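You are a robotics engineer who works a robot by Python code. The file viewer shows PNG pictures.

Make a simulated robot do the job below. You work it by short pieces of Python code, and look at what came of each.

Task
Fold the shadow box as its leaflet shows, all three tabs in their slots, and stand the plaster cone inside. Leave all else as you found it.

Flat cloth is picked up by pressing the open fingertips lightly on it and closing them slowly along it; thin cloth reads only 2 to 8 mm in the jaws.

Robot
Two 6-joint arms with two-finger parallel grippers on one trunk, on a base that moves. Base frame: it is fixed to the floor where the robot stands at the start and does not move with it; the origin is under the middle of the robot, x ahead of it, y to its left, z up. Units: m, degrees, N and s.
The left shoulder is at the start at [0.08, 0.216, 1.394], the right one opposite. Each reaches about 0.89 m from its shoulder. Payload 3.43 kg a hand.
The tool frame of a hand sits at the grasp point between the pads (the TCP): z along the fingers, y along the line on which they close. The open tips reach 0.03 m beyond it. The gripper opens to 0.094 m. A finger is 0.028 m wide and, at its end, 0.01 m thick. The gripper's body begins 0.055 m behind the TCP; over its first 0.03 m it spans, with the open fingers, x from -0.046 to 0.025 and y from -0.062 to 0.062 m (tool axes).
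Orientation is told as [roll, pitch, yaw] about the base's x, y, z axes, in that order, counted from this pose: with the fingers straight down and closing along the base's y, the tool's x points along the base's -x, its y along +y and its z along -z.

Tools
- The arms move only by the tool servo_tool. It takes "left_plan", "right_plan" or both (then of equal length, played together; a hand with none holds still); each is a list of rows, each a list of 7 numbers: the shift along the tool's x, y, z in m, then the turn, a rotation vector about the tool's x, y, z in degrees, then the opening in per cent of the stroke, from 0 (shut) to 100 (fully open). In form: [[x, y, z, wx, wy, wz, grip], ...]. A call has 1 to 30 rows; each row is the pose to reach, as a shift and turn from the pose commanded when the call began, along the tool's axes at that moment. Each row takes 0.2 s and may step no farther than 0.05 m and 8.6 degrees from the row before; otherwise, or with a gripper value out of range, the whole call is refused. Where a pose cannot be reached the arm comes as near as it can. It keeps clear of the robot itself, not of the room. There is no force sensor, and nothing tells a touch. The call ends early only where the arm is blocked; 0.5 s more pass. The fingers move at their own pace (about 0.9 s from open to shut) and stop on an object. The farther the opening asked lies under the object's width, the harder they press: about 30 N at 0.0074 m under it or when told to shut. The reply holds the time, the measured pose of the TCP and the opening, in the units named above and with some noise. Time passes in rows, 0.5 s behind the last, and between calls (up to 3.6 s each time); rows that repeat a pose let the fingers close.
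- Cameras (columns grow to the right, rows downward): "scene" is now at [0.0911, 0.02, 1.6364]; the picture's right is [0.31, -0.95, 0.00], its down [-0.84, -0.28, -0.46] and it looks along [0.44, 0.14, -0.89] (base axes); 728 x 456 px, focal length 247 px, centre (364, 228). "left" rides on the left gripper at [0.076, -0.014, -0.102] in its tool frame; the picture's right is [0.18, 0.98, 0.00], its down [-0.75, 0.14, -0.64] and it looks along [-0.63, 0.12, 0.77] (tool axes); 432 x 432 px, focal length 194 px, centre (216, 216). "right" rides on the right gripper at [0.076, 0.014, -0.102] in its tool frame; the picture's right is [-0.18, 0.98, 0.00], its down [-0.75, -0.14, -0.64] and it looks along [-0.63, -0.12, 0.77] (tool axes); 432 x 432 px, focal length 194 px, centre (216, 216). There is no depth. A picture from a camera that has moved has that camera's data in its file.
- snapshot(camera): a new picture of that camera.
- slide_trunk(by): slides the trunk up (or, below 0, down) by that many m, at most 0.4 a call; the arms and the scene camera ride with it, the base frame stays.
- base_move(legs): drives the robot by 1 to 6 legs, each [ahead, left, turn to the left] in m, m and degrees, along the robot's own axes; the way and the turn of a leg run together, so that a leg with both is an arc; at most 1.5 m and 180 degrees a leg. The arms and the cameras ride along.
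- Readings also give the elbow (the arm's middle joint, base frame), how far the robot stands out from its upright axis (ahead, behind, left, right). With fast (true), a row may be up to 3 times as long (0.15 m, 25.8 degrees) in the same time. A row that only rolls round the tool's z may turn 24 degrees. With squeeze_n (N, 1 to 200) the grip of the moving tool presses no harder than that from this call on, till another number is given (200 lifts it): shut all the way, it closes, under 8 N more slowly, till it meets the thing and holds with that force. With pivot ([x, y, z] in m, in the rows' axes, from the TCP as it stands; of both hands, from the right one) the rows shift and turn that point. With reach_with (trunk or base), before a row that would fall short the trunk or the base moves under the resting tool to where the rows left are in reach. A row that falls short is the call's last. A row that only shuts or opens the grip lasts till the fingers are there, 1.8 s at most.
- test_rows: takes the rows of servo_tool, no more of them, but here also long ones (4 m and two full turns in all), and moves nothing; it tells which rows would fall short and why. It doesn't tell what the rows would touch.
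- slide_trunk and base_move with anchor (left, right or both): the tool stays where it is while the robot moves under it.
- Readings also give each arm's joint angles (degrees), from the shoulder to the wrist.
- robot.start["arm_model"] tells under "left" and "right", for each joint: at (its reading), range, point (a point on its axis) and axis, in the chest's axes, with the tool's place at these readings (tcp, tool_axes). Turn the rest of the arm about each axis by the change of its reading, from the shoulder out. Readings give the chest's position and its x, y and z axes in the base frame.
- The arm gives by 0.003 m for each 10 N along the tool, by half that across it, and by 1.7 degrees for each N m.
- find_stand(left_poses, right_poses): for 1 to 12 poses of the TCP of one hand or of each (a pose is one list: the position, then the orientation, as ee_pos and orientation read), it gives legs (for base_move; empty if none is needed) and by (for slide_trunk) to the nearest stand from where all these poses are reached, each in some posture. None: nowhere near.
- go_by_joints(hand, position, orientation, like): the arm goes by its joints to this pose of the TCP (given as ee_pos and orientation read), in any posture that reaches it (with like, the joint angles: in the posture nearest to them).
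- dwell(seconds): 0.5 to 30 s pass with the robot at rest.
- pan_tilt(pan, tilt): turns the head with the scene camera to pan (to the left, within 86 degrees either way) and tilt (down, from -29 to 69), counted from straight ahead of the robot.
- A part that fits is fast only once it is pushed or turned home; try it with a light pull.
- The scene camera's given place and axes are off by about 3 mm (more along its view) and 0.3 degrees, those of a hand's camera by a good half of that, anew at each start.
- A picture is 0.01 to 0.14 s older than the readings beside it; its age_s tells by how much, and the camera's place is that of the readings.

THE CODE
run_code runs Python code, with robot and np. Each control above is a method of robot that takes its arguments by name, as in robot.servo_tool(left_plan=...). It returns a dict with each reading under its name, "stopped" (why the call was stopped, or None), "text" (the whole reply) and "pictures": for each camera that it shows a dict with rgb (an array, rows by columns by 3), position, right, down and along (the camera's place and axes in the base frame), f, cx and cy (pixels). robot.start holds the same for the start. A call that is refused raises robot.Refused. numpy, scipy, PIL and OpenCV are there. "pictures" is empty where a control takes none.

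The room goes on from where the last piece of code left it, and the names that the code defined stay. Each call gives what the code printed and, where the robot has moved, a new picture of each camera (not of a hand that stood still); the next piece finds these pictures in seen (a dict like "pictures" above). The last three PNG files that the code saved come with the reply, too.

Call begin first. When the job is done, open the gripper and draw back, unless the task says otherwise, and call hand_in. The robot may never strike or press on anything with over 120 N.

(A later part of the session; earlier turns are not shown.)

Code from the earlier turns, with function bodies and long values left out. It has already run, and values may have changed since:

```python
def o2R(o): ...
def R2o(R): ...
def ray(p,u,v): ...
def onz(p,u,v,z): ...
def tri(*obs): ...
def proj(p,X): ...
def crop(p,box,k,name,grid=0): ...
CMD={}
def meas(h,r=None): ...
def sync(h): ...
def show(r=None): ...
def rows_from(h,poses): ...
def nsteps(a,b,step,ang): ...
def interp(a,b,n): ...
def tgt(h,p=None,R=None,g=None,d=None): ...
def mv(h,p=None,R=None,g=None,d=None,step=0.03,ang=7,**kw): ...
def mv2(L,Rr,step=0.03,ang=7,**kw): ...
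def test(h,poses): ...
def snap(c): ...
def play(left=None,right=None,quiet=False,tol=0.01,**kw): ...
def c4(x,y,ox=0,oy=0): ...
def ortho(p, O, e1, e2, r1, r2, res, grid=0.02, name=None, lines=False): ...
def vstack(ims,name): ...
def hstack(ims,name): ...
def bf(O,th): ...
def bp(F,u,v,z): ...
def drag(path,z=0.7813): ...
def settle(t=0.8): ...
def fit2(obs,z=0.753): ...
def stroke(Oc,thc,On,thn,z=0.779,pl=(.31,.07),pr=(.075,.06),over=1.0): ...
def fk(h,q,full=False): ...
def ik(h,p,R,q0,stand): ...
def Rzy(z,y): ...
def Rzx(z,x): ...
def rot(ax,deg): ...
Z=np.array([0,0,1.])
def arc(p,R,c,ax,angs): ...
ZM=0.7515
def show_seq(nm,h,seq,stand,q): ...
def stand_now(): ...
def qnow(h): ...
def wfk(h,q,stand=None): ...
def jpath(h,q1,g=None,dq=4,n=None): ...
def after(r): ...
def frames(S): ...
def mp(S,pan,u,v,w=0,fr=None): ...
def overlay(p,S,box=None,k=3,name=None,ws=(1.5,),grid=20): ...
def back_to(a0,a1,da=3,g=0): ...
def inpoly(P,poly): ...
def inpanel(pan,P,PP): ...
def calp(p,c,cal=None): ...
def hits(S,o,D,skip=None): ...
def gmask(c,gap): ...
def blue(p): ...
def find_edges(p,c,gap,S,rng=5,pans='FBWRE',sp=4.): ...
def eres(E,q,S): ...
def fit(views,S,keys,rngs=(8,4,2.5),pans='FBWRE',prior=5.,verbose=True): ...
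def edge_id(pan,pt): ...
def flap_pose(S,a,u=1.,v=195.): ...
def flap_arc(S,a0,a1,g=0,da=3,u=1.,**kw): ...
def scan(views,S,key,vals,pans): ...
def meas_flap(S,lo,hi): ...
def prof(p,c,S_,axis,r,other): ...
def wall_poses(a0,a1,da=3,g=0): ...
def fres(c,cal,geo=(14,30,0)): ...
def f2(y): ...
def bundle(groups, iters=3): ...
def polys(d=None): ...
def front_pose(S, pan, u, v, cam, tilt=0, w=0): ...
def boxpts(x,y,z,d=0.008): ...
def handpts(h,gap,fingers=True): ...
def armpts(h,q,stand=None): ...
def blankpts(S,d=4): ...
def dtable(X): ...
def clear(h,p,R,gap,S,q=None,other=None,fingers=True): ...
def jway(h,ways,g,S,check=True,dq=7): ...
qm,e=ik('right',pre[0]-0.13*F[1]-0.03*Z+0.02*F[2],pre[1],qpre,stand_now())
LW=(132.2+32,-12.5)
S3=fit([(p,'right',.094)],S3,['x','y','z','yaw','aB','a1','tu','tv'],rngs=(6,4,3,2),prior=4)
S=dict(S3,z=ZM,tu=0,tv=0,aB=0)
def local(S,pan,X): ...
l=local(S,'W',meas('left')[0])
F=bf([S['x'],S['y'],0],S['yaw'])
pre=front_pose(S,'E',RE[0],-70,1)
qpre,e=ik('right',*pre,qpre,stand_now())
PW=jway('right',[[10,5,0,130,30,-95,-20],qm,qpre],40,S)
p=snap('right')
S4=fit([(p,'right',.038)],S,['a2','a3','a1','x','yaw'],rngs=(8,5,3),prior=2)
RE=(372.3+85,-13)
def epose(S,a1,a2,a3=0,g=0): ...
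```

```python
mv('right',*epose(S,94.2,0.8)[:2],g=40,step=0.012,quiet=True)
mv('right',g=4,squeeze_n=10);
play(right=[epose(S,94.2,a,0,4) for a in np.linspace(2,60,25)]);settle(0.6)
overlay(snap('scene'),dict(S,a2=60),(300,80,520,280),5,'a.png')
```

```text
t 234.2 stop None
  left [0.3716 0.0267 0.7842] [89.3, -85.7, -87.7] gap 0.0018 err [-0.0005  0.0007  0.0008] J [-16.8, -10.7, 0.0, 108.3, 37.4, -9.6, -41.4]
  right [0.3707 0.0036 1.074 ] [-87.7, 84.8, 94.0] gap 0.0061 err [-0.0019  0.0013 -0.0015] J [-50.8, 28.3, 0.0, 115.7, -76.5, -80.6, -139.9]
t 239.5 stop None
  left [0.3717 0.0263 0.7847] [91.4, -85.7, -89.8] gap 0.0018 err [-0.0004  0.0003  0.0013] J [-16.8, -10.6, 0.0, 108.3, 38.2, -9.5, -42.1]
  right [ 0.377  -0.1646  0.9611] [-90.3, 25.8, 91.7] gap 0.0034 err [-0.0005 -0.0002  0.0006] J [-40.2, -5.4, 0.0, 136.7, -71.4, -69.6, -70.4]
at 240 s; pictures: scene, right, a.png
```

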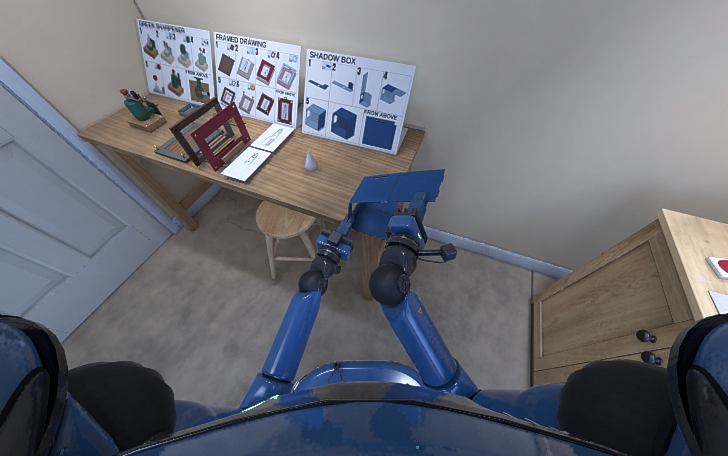

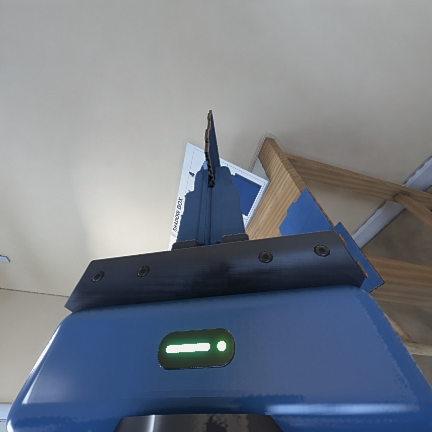

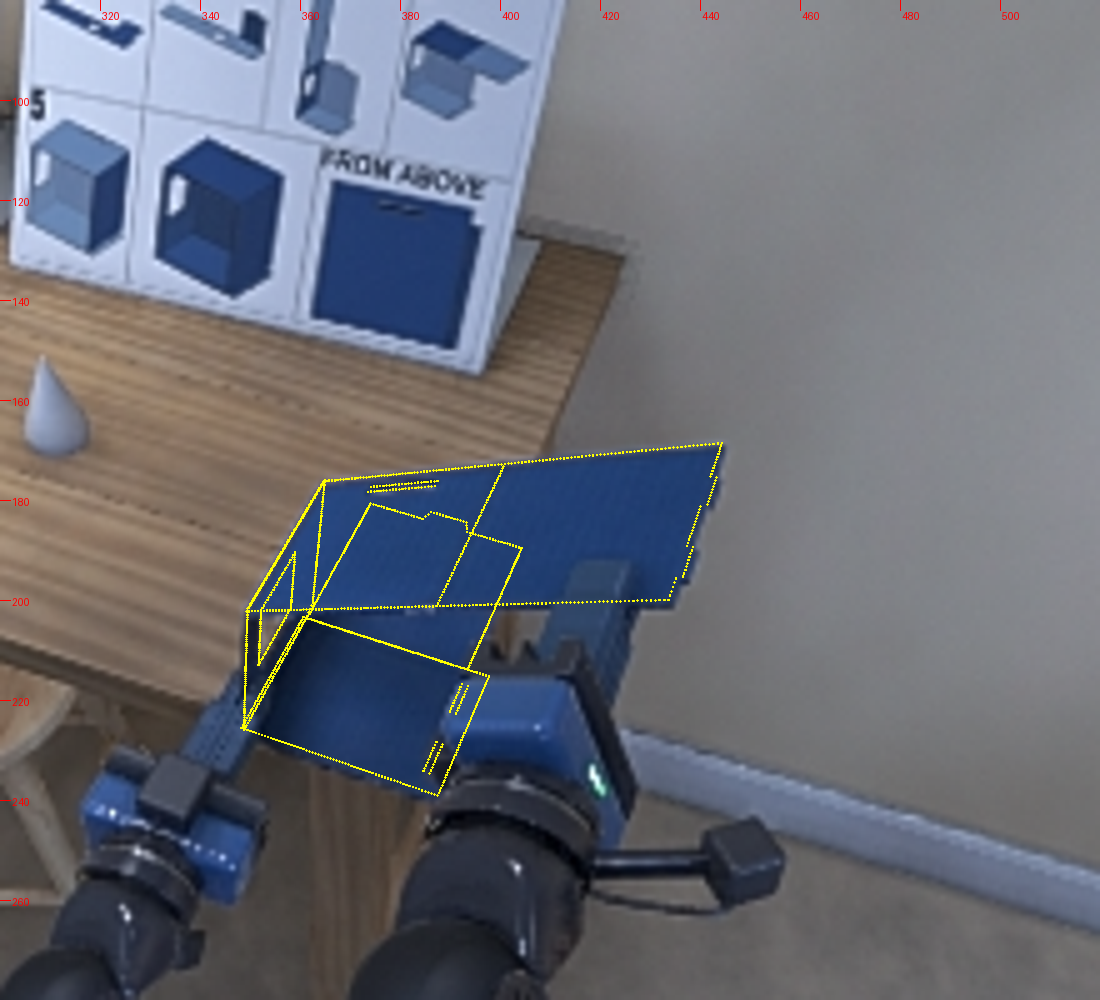

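```python
play(right=[epose(S,94.2,a,0,4) for a in np.linspace(62,115,24)]);show(settle(30))
M0=snap('scene')
play(right=[epose(S,94.2,a,0,4) for a in np.linspace(113,98,7)],quiet=True)
mv('right',g=100,quiet=True)
play(right=[epose(S,94.2,a,0,100) for a in np.linspace(96,88,4)]);settle(1.0)
p=snap('right');sc=snap('scene')
v=[(p,'right',.094)]
S4=scan(v,dict(S,a3=0),'a2',np.arange(70,105,1.),'RE');S4=fit(v,S4,['a2','a3'],rngs=(8,5,3),prior=10)
hstack([overlay(M0,dict(S,a2=115),(320,150,480,280),5),overlay(sc,S4,(320,150,480,280),5)],'a.png')
overlay(calp(p,'right'),S4,(100,60,400,260),4,'b.png')
```

```text
t 245.3 stop None
  left [0.3714 0.027  0.7841] [90.6, -85.6, -89.0] gap 0.0018 err [-0.0007  0.001   0.0007] J [-16.7, -10.7, 0.0, 108.3, 38.7, -9.6, -42.6]
  right [ 0.377  -0.1575  0.7717] [-90.0, -29.2, 91.9] gap 0.0032 err [-0.0003  0.0012  0.0004] J [-40.8, -13.5, 0.0, 108.5, -87.5, -63.4, 23.7]
t 275.3 stop None
  left [0.3714 0.0269 0.7843] [90.9, -85.6, -89.3] gap 0.0018 err [-0.0007  0.0009  0.0009] J [-16.7, -10.7, 0.0, 108.3, 38.7, -9.6, -42.6]
  right [ 0.377  -0.1576  0.7721] [-89.9, -29.3, 91.8] gap 0.0032 err [-0.0003  0.0011  0.0008] J [-40.7, -13.6, 0.0, 108.6, -87.4, -63.4, 23.5]
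t 279.6 stop None
  left [0.3714 0.0269 0.7844] [91.4, -85.8, -89.9] gap 0.0018 err [-0.0007  0.0009  0.001 ] J [-16.7, -10.7, 0.0, 108.2, 38.7, -9.5, -42.5]
  right [ 0.378  -0.1843  0.8634] [-90.2, -2.3, 92.1] gap 0.0941 err [-0.0001  0.0003 -0.    ] J [-38.1, -15.9, 0.0, 127.0, -78.6, -62.4, -21.7]
{'a2': 98.23, 'a3': -0.35} [('F0B0W0R13E53', 0.21)]
at 281 s; pictures: scene, right, a.png, b.png
```

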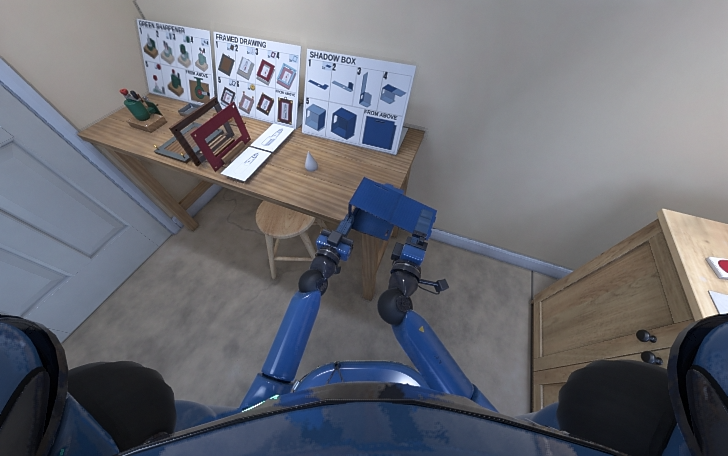

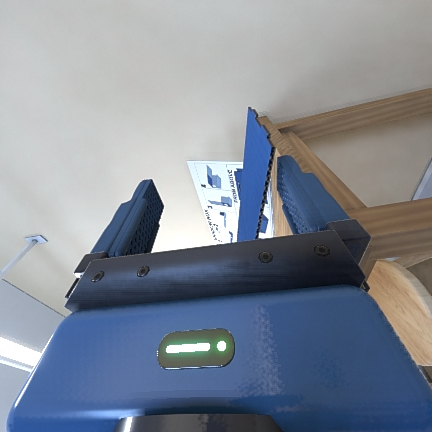

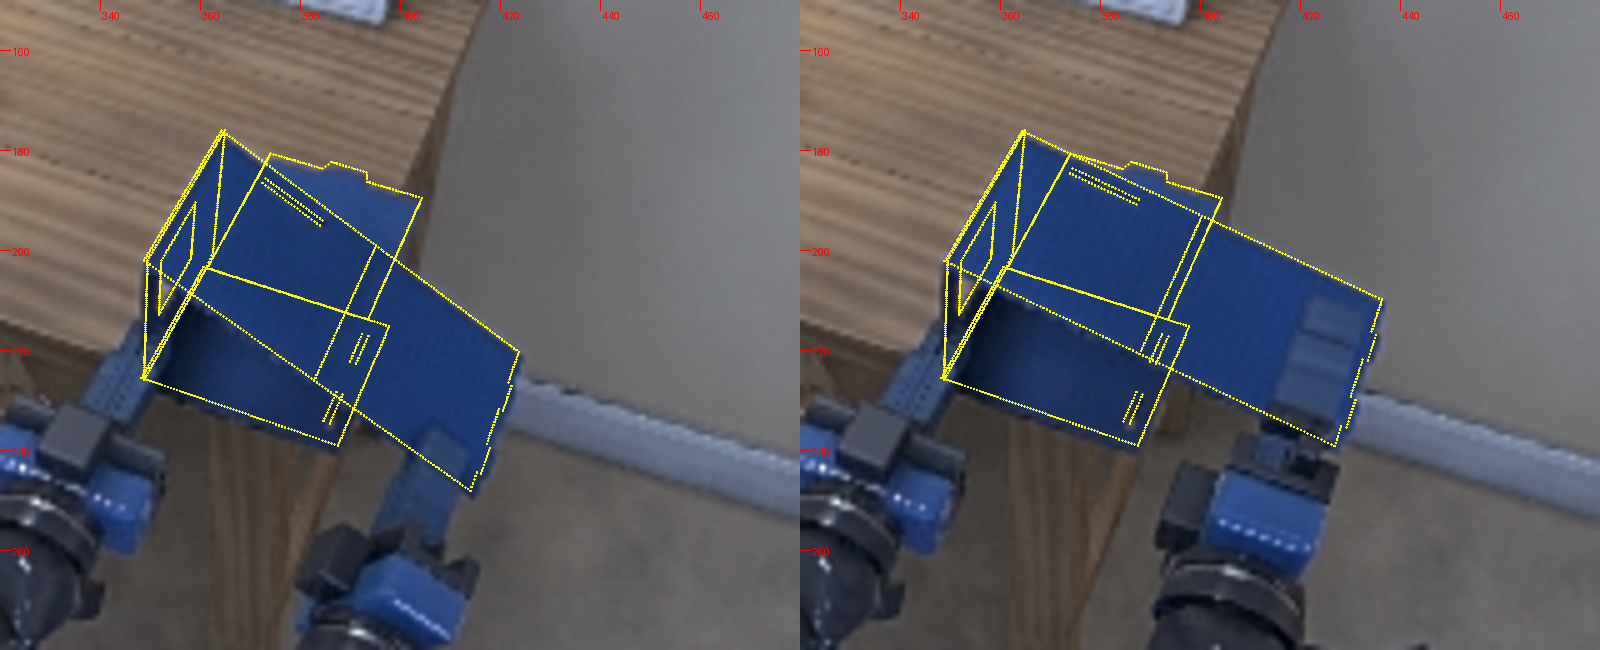

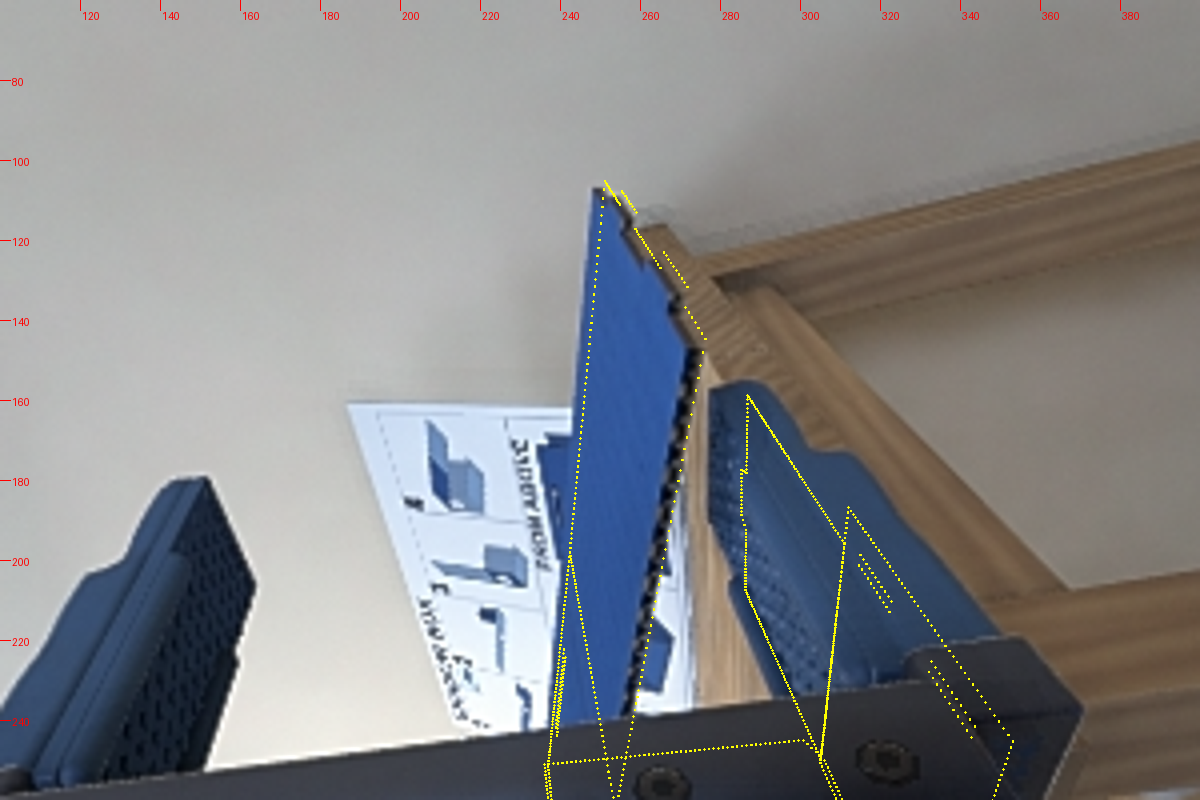

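```python
S.update(a2=98,a3=0)
mv('right',*epose(S,94.2,93)[:2],quiet=True)
mv('right',d=-0.05*F[2],step=0.015,quiet=True)
pW0,RW0=CMD['left'][0].copy(),CMD['left'][1].copy();c1=bp(F,.1322,0,ZM);A10=94.2
def wall_poses(a0,a1,da=3,g=0):
    n=max(1,int(np.ceil(abs(a1-a0)/da)));return [(p,R,g) for p,R in arc(pW0,RW0,c1,F[2],np.linspace(a0,a1,n+1)[1:]-A10)]
play(left=wall_poses(94.2,64,2.5));S['a1']=64
def flap_pose(S,a,u=0.,v=162.):
    T=dict(S,aB=a,tv=0,tu=0);o,M=frames(T)['B'];return mp(T,'B',u,v),Rzx(M[:,0],-M[:,1])
qf,e=ik('right',*flap_pose(S,0,-50),[16,34,0,42,92,-83,-14],stand_now());print(qf,e)
PW=jway('right',[[-5,-15,0,125,-40,-70,-20],[20,10,0,90,40,-85,-10],qf],40,S)
print(np.array([p[0] for p in PW[::5]]))
```

```text
t 285.5 stop None
  left [0.3712 0.0431 0.7818] [-90.2, -63.8, 91.8] gap 0.0018 err [-0.0005  0.0006  0.0013] J [-13.7, -10.4, 0.0, 107.3, 52.9, -11.2, -26.2]
  right [ 0.3283 -0.1856  0.8452] [-89.9, -7.3, 92.0] gap 0.0941 err [ 0.0003 -0.001  -0.0004] J [-49.1, -19.7, 0.0, 126.6, -84.4, -72.3, -10.6]
[ 17.8534  26.1419   0.      55.7816  90.6686 -85.2627  -8.0929] 4.019810451838905e-16
63 rows; min clearances {'table': 54, 'blank': 38, 'hand': 108, 'a_table': 199, 'a_blank': 138, 'a_hand': 144, 'a_arm': 72}
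[[ 0.3391 -0.1925  0.8374]
 [ 0.3828 -0.235   0.8016]
 [ 0.4151 -0.2808  0.7703]
 [ 0.4381 -0.3274  0.7453]
 [ 0.4519 -0.3241  0.704 ]
 [ 0.4623 -0.3059  0.6676]
 [ 0.4718 -0.2864  0.6442]
 [ 0.4824 -0.2678  0.6349]
 [ 0.4953 -0.2526  0.6401]
 [ 0.5113 -0.2437  0.659 ]
 [ 0.5177 -0.2021  0.6742]
 [ 0.5277 -0.1711  0.7013]
 [ 0.5437 -0.1522  0.7363]]
at 286 s; pictures: scene, right, left
```

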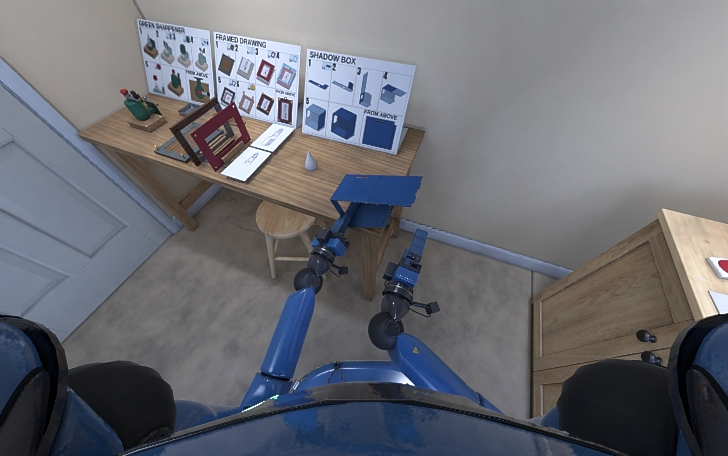

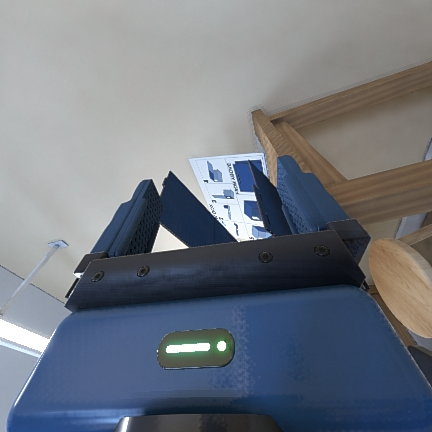

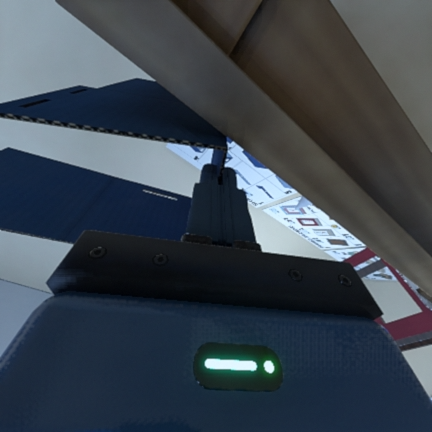

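```python
play(left=wall_poses(64,94.2,2.5));S['a1']=94.2
PW=jway('right',[[-5,-15,0,125,-40,-70,-20],[20,10,0,100,40,-85,-10],qf],40,S)
play(right=PW);settle()
p=snap('right')
overlay(calp(p,'right'),S,(60,0,400,260),4,'b.png')
```

```text
t 288.4 stop None
  left [0.3732 0.0265 0.7843] [94.3, -85.5, -92.5] gap 0.0018 err [0.0011 0.0005 0.0009] J [-16.9, -10.6, 0.0, 107.9, 39.3, -9.0, -43.4]
  right [ 0.3281 -0.1857  0.8453] [-90.0, -7.3, 92.0] gap 0.0941 err [ 0.0001 -0.0011 -0.0003] J [-49.1, -19.7, 0.0, 126.6, -84.4, -72.3, -10.5]
62 rows; min clearances {'table': 56, 'blank': 7, 'hand': 100, 'a_table': 208, 'a_blank': 56, 'a_hand': 122, 'a_arm': 62}
t 302.1 stop None
  left [0.3735 0.0264 0.7843] [94.6, -85.7, -92.8] gap 0.0018 err [0.0014 0.0004 0.0009] J [-16.9, -10.5, 0.0, 107.9, 39.2, -9.0, -43.2]
  right [ 0.5521 -0.1485  0.7512] [90.1, 0.1, 1.8] gap 0.0381 err [ 0.0002 -0.0002 -0.0003] J [17.8, 26.4, 0.0, 55.5, 90.7, -85.3, -8.2]
at 303 s; pictures: scene, right, left, b.png
```

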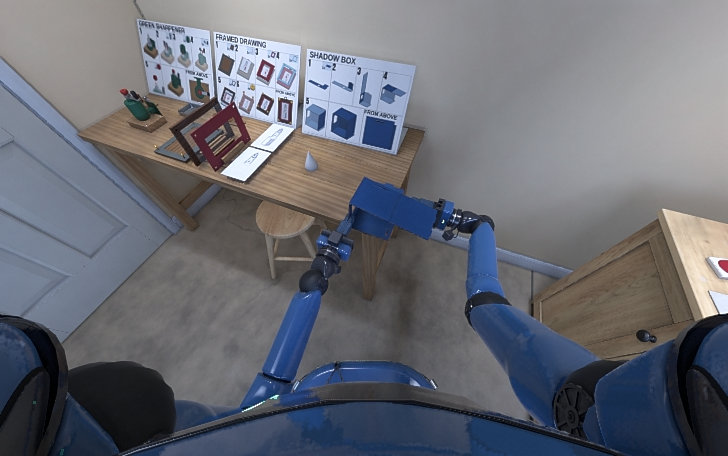

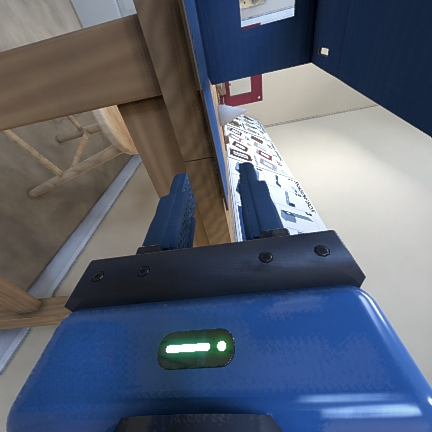

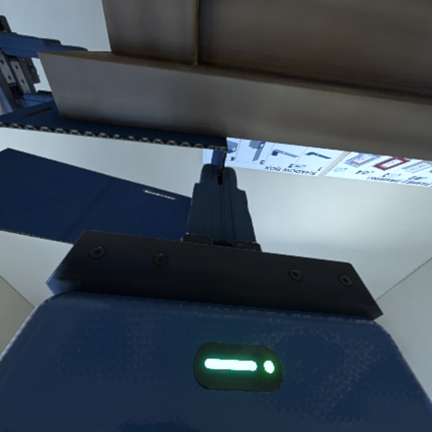

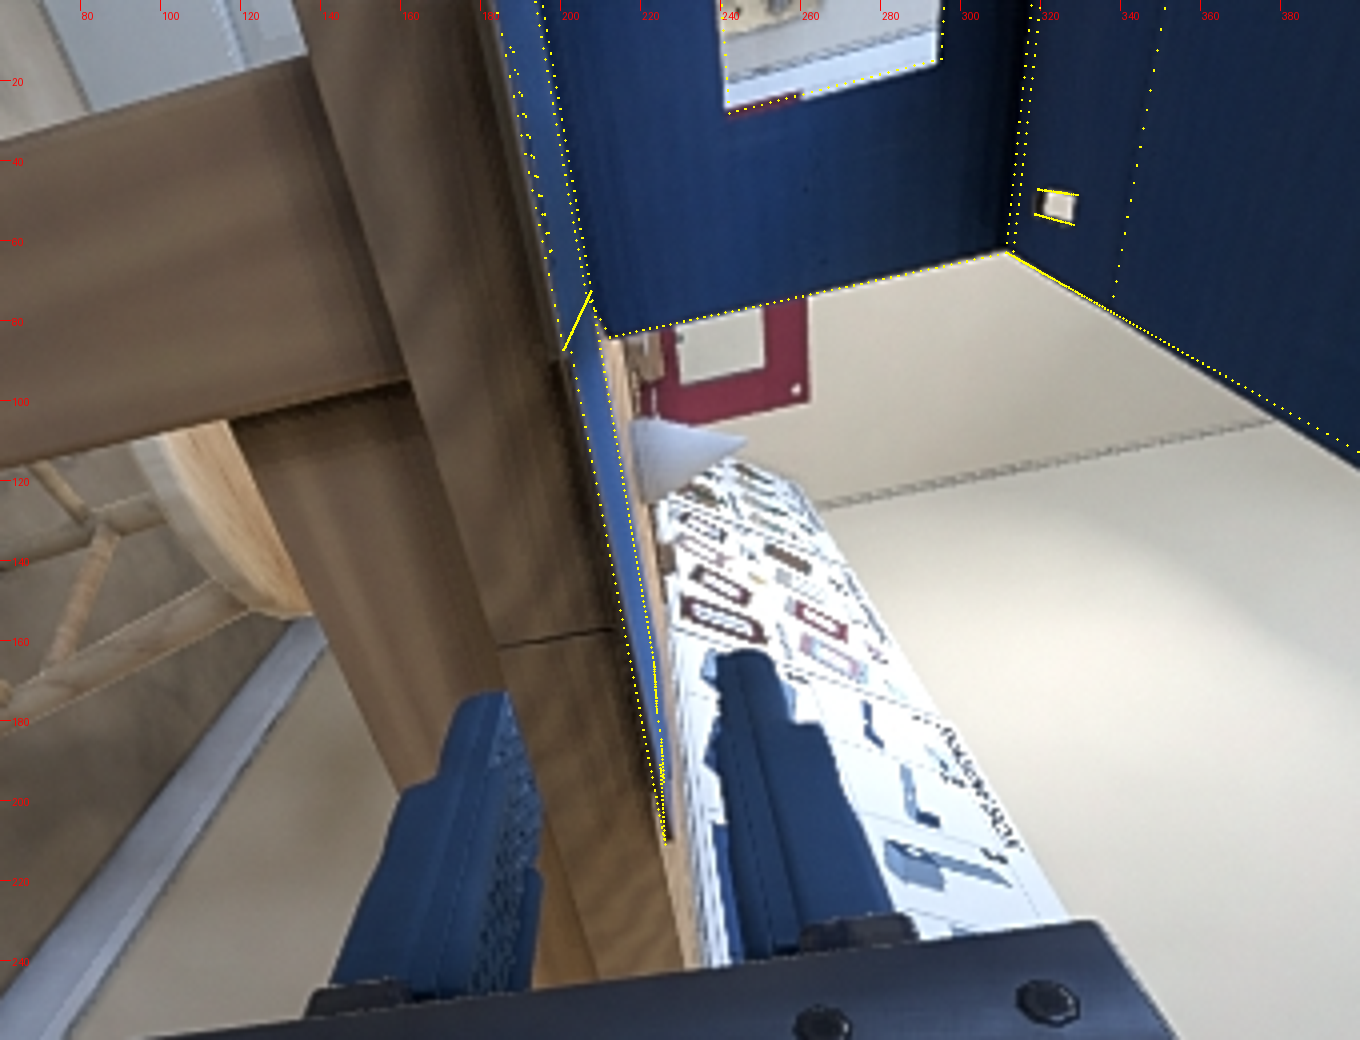

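```python
S=fit([(p,'right',.038)],S,['x','yaw','a2','a3'],rngs=(4,3,2),prior=2,pans='WRE');F=bf([S['x'],S['y'],0],S['yaw'])
pp,RR=flap_pose(S,0);mv('right',pp+0.0005*Z,RR,step=0.01,quiet=True);settle(0.5)
mv('right',g=0,squeeze_n=20)
play(left=wall_poses(94.2,64,2.5));S['a1']=64
p=snap('right');overlay(calp(p,'right'),S,(60,0,432,260),3,'b.png')
def flap_arc(S,a0,a1,g=0,da=3,u=0.,v=162.,**kw):
    n=max(1,int(np.ceil(abs(a1-a0)/da)));return play(right=[flap_pose(S,a,u,v)+(g,) for a in np.linspace(a0,a1,n+1)[1:]],**kw)
print([clear('right',*flap_pose(S,a),.002,dict(S,aB=a),fingers=False) for a in (0,30,60,90,100)])
```

```text
{'x': 0.3881, 'yaw': 1.22, 'a2': 98.71, 'a3': 0.77} [('W38R31E27', 0.15)]
t 306.8 stop None
  left [0.3735 0.0263 0.7843] [94.1, -85.6, -92.5] gap 0.0018 err [0.0014 0.0003 0.0009] J [-16.9, -10.5, 0.0, 107.9, 39.2, -9.0, -43.2]
  right [ 0.5486 -0.0976  0.7528] [90.0, 0.0, 1.3] gap 0.0022 err [-0.0014  0.0018  0.0008] J [12.3, 27.1, 0.0, 54.4, 91.6, -79.4, -8.6]
t 309.7 stop None
  left [0.3723 0.0426 0.7808] [-90.0, -64.3, 91.8] gap 0.0018 err [0.0005 0.0001 0.0002] J [-13.8, -10.2, 0.0, 107.3, 51.5, -11.2, -25.3]
  right [ 0.5488 -0.0977  0.7528] [89.9, 0.0, 1.4] gap 0.0022 err [-0.0012  0.0017  0.0008] J [12.3, 27.2, 0.0, 54.4, 91.4, -79.5, -8.6]
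[{'table': 90, 'blank': 69, 'hand': 212}, {'table': 90, 'blank': 68, 'hand': 206}, {'table': 90, 'blank': 54, 'hand': 190}, {'table': 96, 'blank': 66, 'hand': 170}, {'table': 92, 'blank': 61, 'hand': 165}]
at 310 s; pictures: scene, right, left, b.png
```

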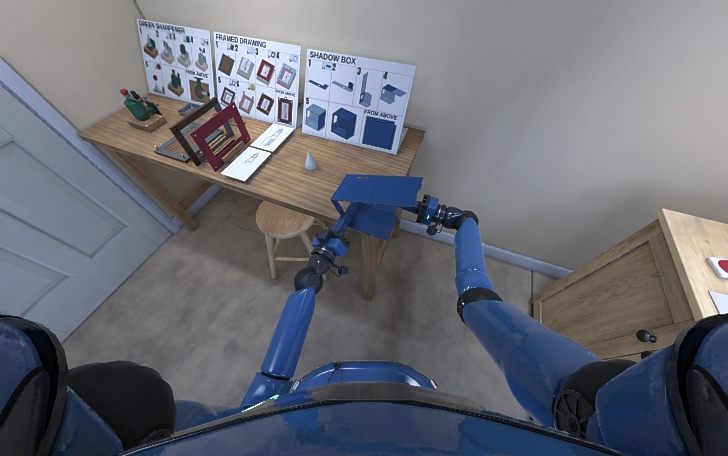

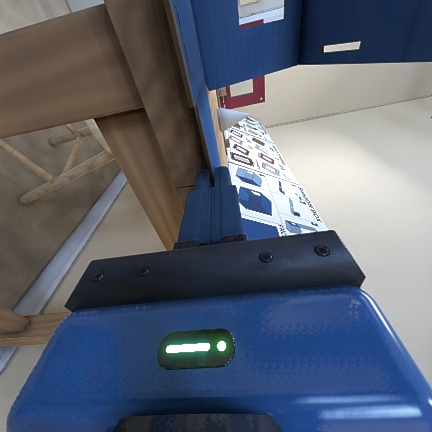

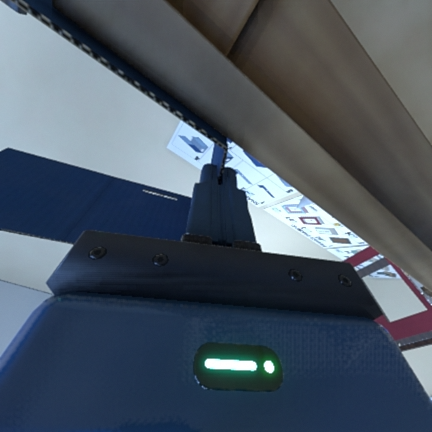

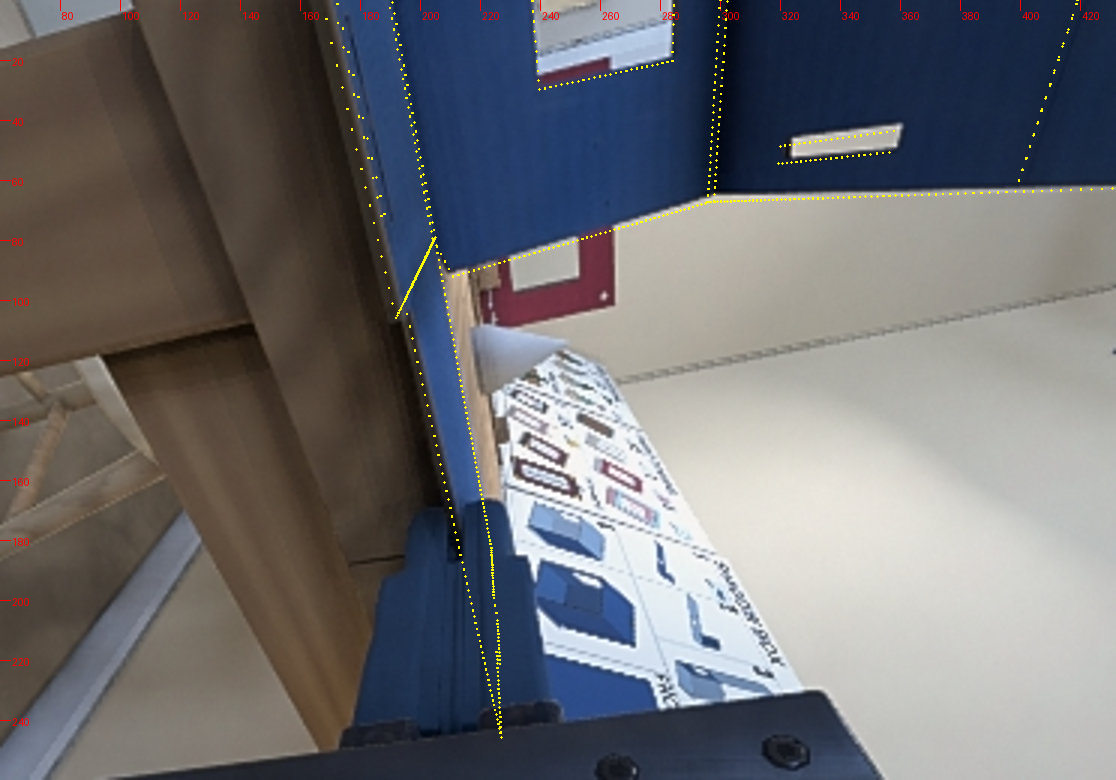

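```python
S=fit([(p,'right',.002)],S,['x','yaw','a1','a2'],rngs=(4,3,2),prior=2,pans='WRE')
S.update(yaw=1.7,x=.3883);F=bf([S['x'],S['y'],0],S['yaw'])
pB0,RB0=meas('right');pB0=pB0.copy();pB0[2]=ZM+.0005;cB=bp(F,0,.1,ZM+.0003)
def back_poses(a0,a1,da=3,g=0):
    n=max(1,int(np.ceil(abs(a1-a0)/da)));return [(p,R,g) for p,R in arc(pB0,RB0,cB,-F[1],np.linspace(a0,a1,n+1)[1:])]
play(right=back_poses(0,92));settle(0.8);S['aB']=92
p=snap('right');overlay(calp(p,'right'),S,(100,20,340,260),5,'b.png')
```

```text
{'x': 0.3889, 'yaw': 1.98, 'a1': 63.78, 'a2': 97.01} [('W47R46E4', 0.19)]
t 316.5 stop None
  left [0.3718 0.0422 0.7813] [-90.0, -64.4, 91.9] gap 0.0018 err [ 0.     -0.0003  0.0007] J [-13.7, -10.3, 0.0, 107.3, 51.2, -11.2, -25.1]
  right [ 0.4859 -0.1005  0.8124] [-100.3, -87.6, -168.0] gap 0.0023 err [-0.     -0.0009  0.0001] J [10.8, 14.6, 0.0, 83.8, 88.7, -78.3, -83.7]
at 317 s; pictures: scene, right, b.png
```

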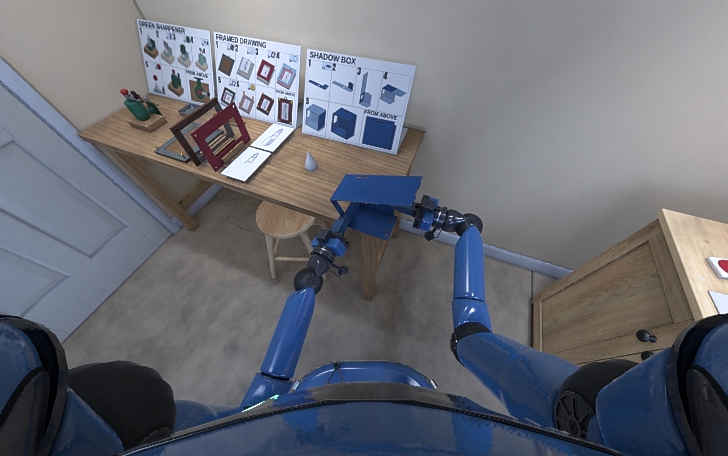

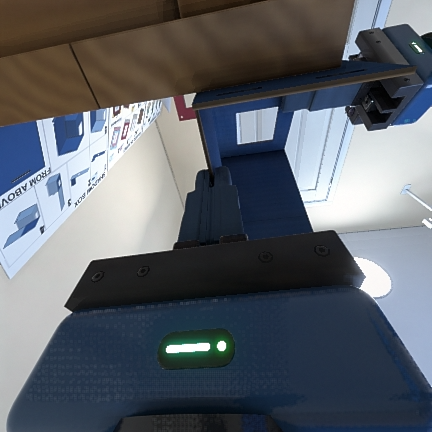

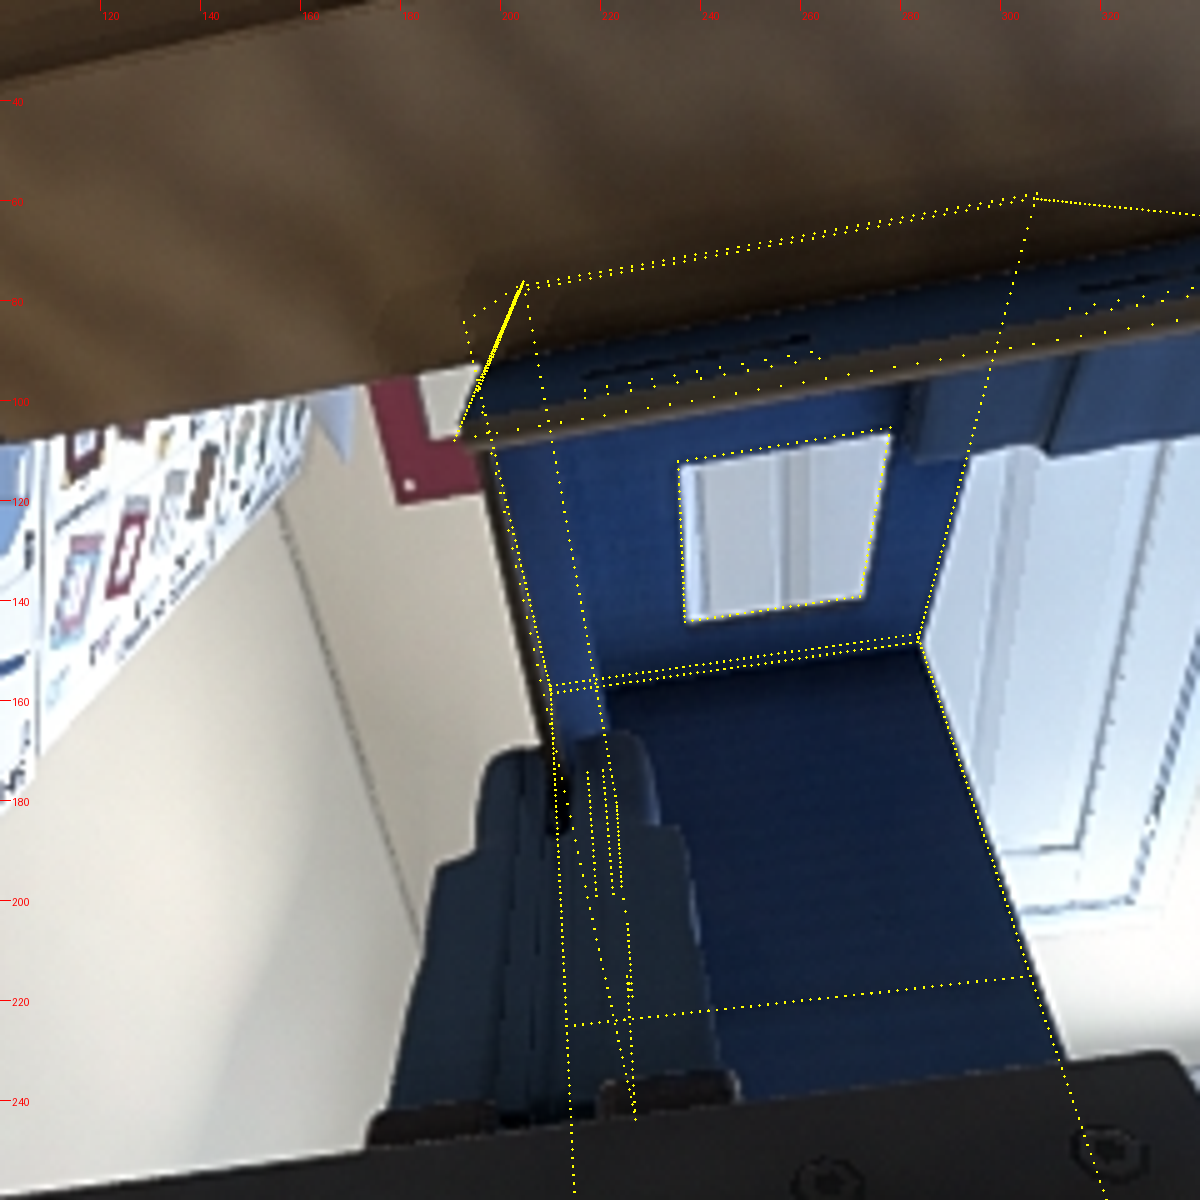

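```python
play(right=back_poses(92,90,1),quiet=True)
play(left=wall_poses(64,89.5,1.5));settle(0.6);S.update(a1=89.5,aB=90,a2=90)
N1={c:snap(c) for c in ('left','right','scene')}
v=[(N1['right'],'right',.002),(N1['left'],'left',.002)]
S4=scan(v,S,'a2',np.arange(74,96,1.),'RE');S4=fit(v,S4,['a2','a3','a1'],rngs=(5,3,2),prior=5,pans='WRE')
overlay(calp(N1['right'],'right'),S4,(140,60,380,260),4,'a.png');overlay(calp(N1['left'],'left'),S4,(0,80,260,260),5,'b.png');crop(N1['scene'],(335,160,455,250),9,'c.png')
```

```text
t 321.7 stop None
  left [0.3721 0.0314 0.7827] [-99.9, -89.5, 101.9] gap 0.0018 err [ 0.      0.0027 -0.0008] J [-16.3, -10.6, 0.0, 108.1, 39.8, -9.6, -38.9]
  right [ 0.4877 -0.1004  0.8121] [-157.8, -89.7, -110.3] gap 0.0021 err [-0.0003 -0.0009 -0.0003] J [10.7, 14.9, 0.0, 83.5, 88.5, -78.2, -81.5]
{'a2': 89.49, 'a3': 0.1, 'a1': 90.12} [('W67R22E0', 0.17), ('W2R0E23', 0.11)]
at 322 s; pictures: scene, right, left, a.png, b.png, c.png
```

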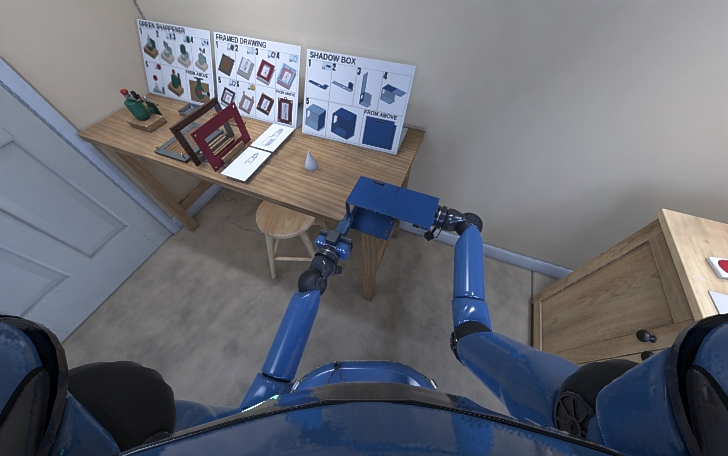

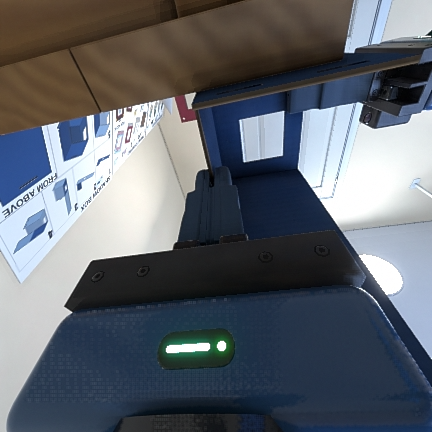

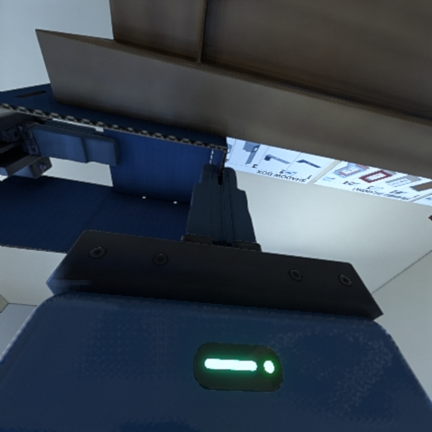

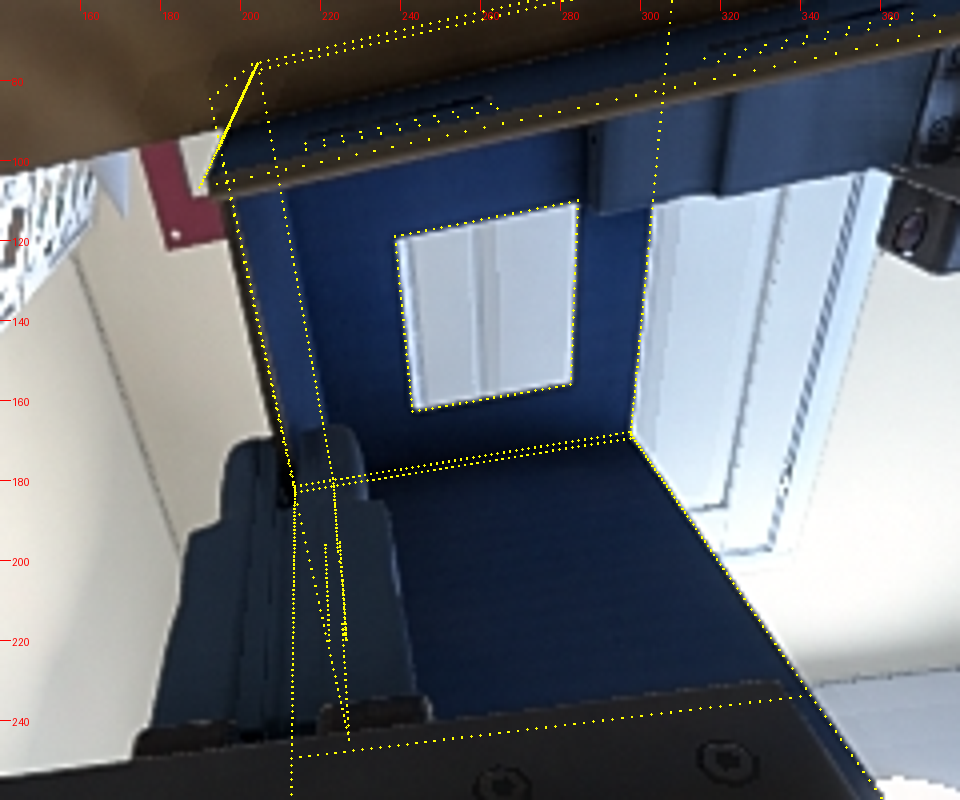

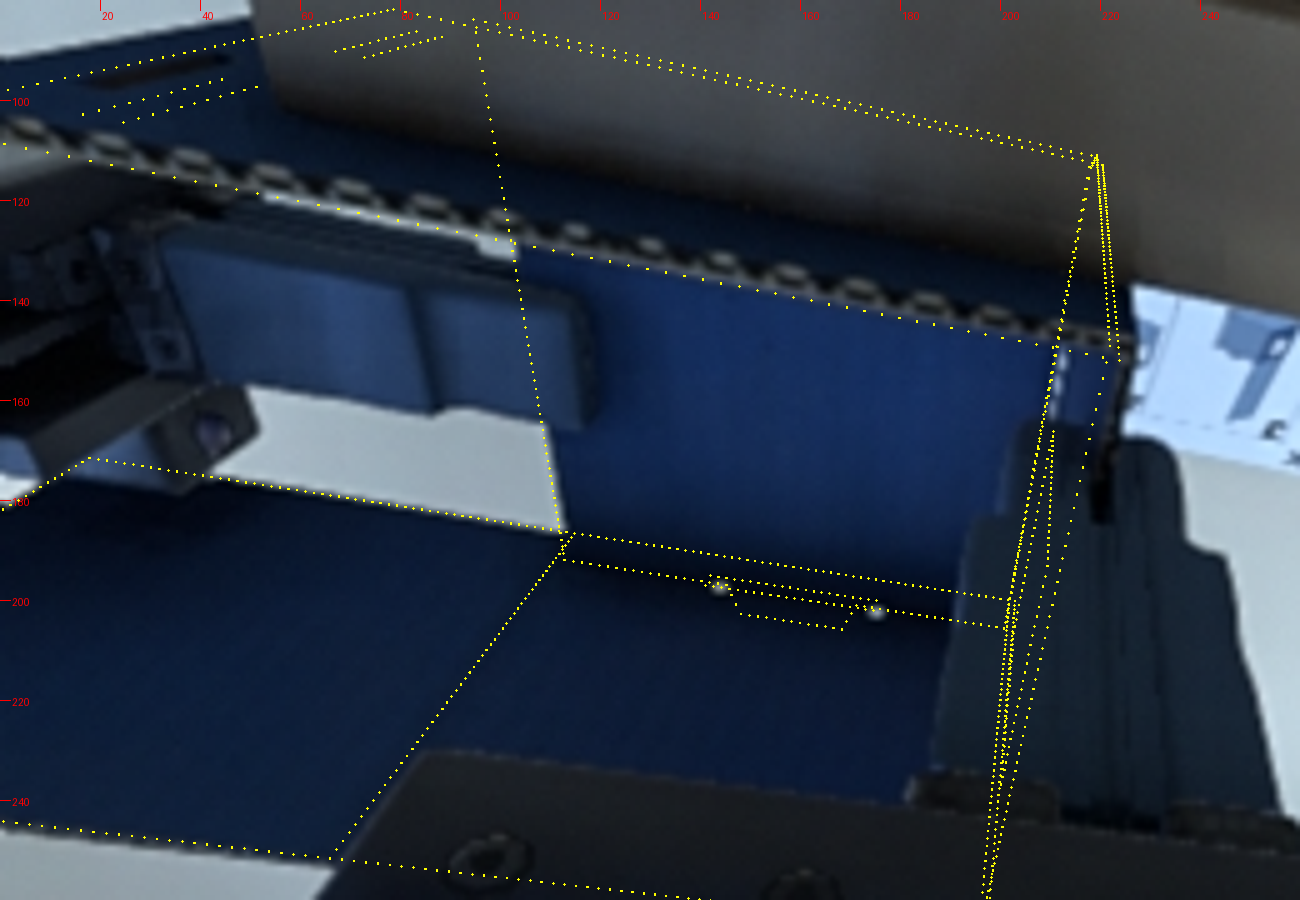

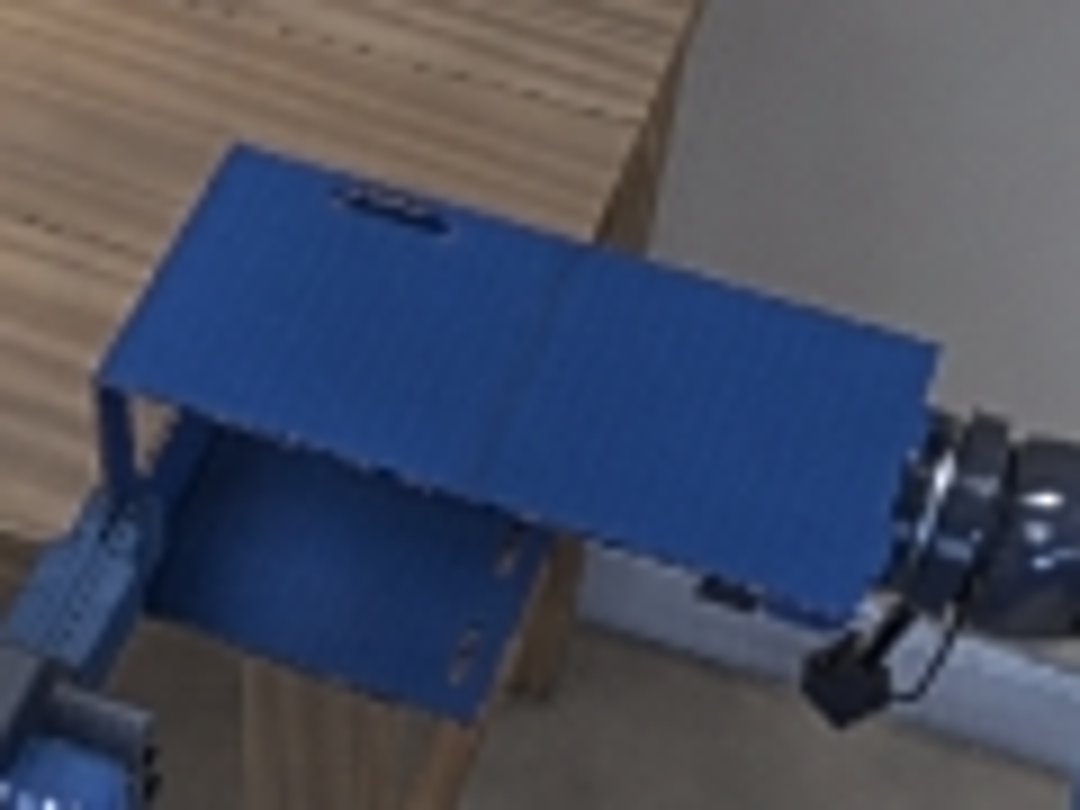

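```python
mv('left',d=(0,0.0018,0),quiet=True);show(settle(30))
mv('right',g=40,quiet=True)
mv('right',d=-0.07*F[1]-0.01*Z,step=0.015,quiet=True)
mv('right',bp(F,-.16,.08,0.80),Rzx(F[1],-F[2]),g=100,step=0.02);settle()
N2={c:snap(c) for c in ('left','right','scene')}
v=[(N2['right'],'right',.094),(N2['left'],'left',.002)]
S=fit(v,S4,['x','y','yaw','aB','a2','a3','a1'],rngs=(5,3,2),prior=3)
overlay(calp(N2['right'],'right'),S,(120,0,380,220),5,'a.png');crop(N2['scene'],(335,160,455,250),8,'c.png')
```

```text
t 352.8 stop None
  left [0.3736 0.0306 0.7844] [-102.1, -89.3, 103.7] gap 0.0018 err [0.0015 0.0001 0.0009] J [-15.9, -10.5, 0.0, 108.0, 42.6, -10.0, -41.5]
  right [ 0.4879 -0.0992  0.8129] [173.0, -89.6, -81.3] gap 0.0024 err [-0.0001  0.0003  0.0005] J [10.7, 14.9, 0.0, 83.5, 88.6, -78.1, -81.4]
t 358.0 stop None
  left [0.3737 0.0307 0.7844] [-104.1, -89.2, 105.9] gap 0.0018 err [0.0016 0.0002 0.0009] J [-15.9, -10.5, 0.0, 107.9, 42.5, -9.9, -41.4]
  right [ 0.4741 -0.2608  0.7995] [89.8, 0.1, 1.8] gap 0.094 err [ 0.0011 -0.0004 -0.0005] J [31.8, 11.1, 0.0, 86.8, 91.1, -99.3, 8.2]
{'x': 0.3899, 'y': -0.102, 'yaw': 1.54, 'aB': 89.65, 'a2': 89.52, 'a3': -0.16, 'a1': 90.28} [('F65B21W72R36E33', 0.19), ('F30B18W2R0E33', 0.39)]
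at 359 s; pictures: scene, right, left, a.png, c.png
```

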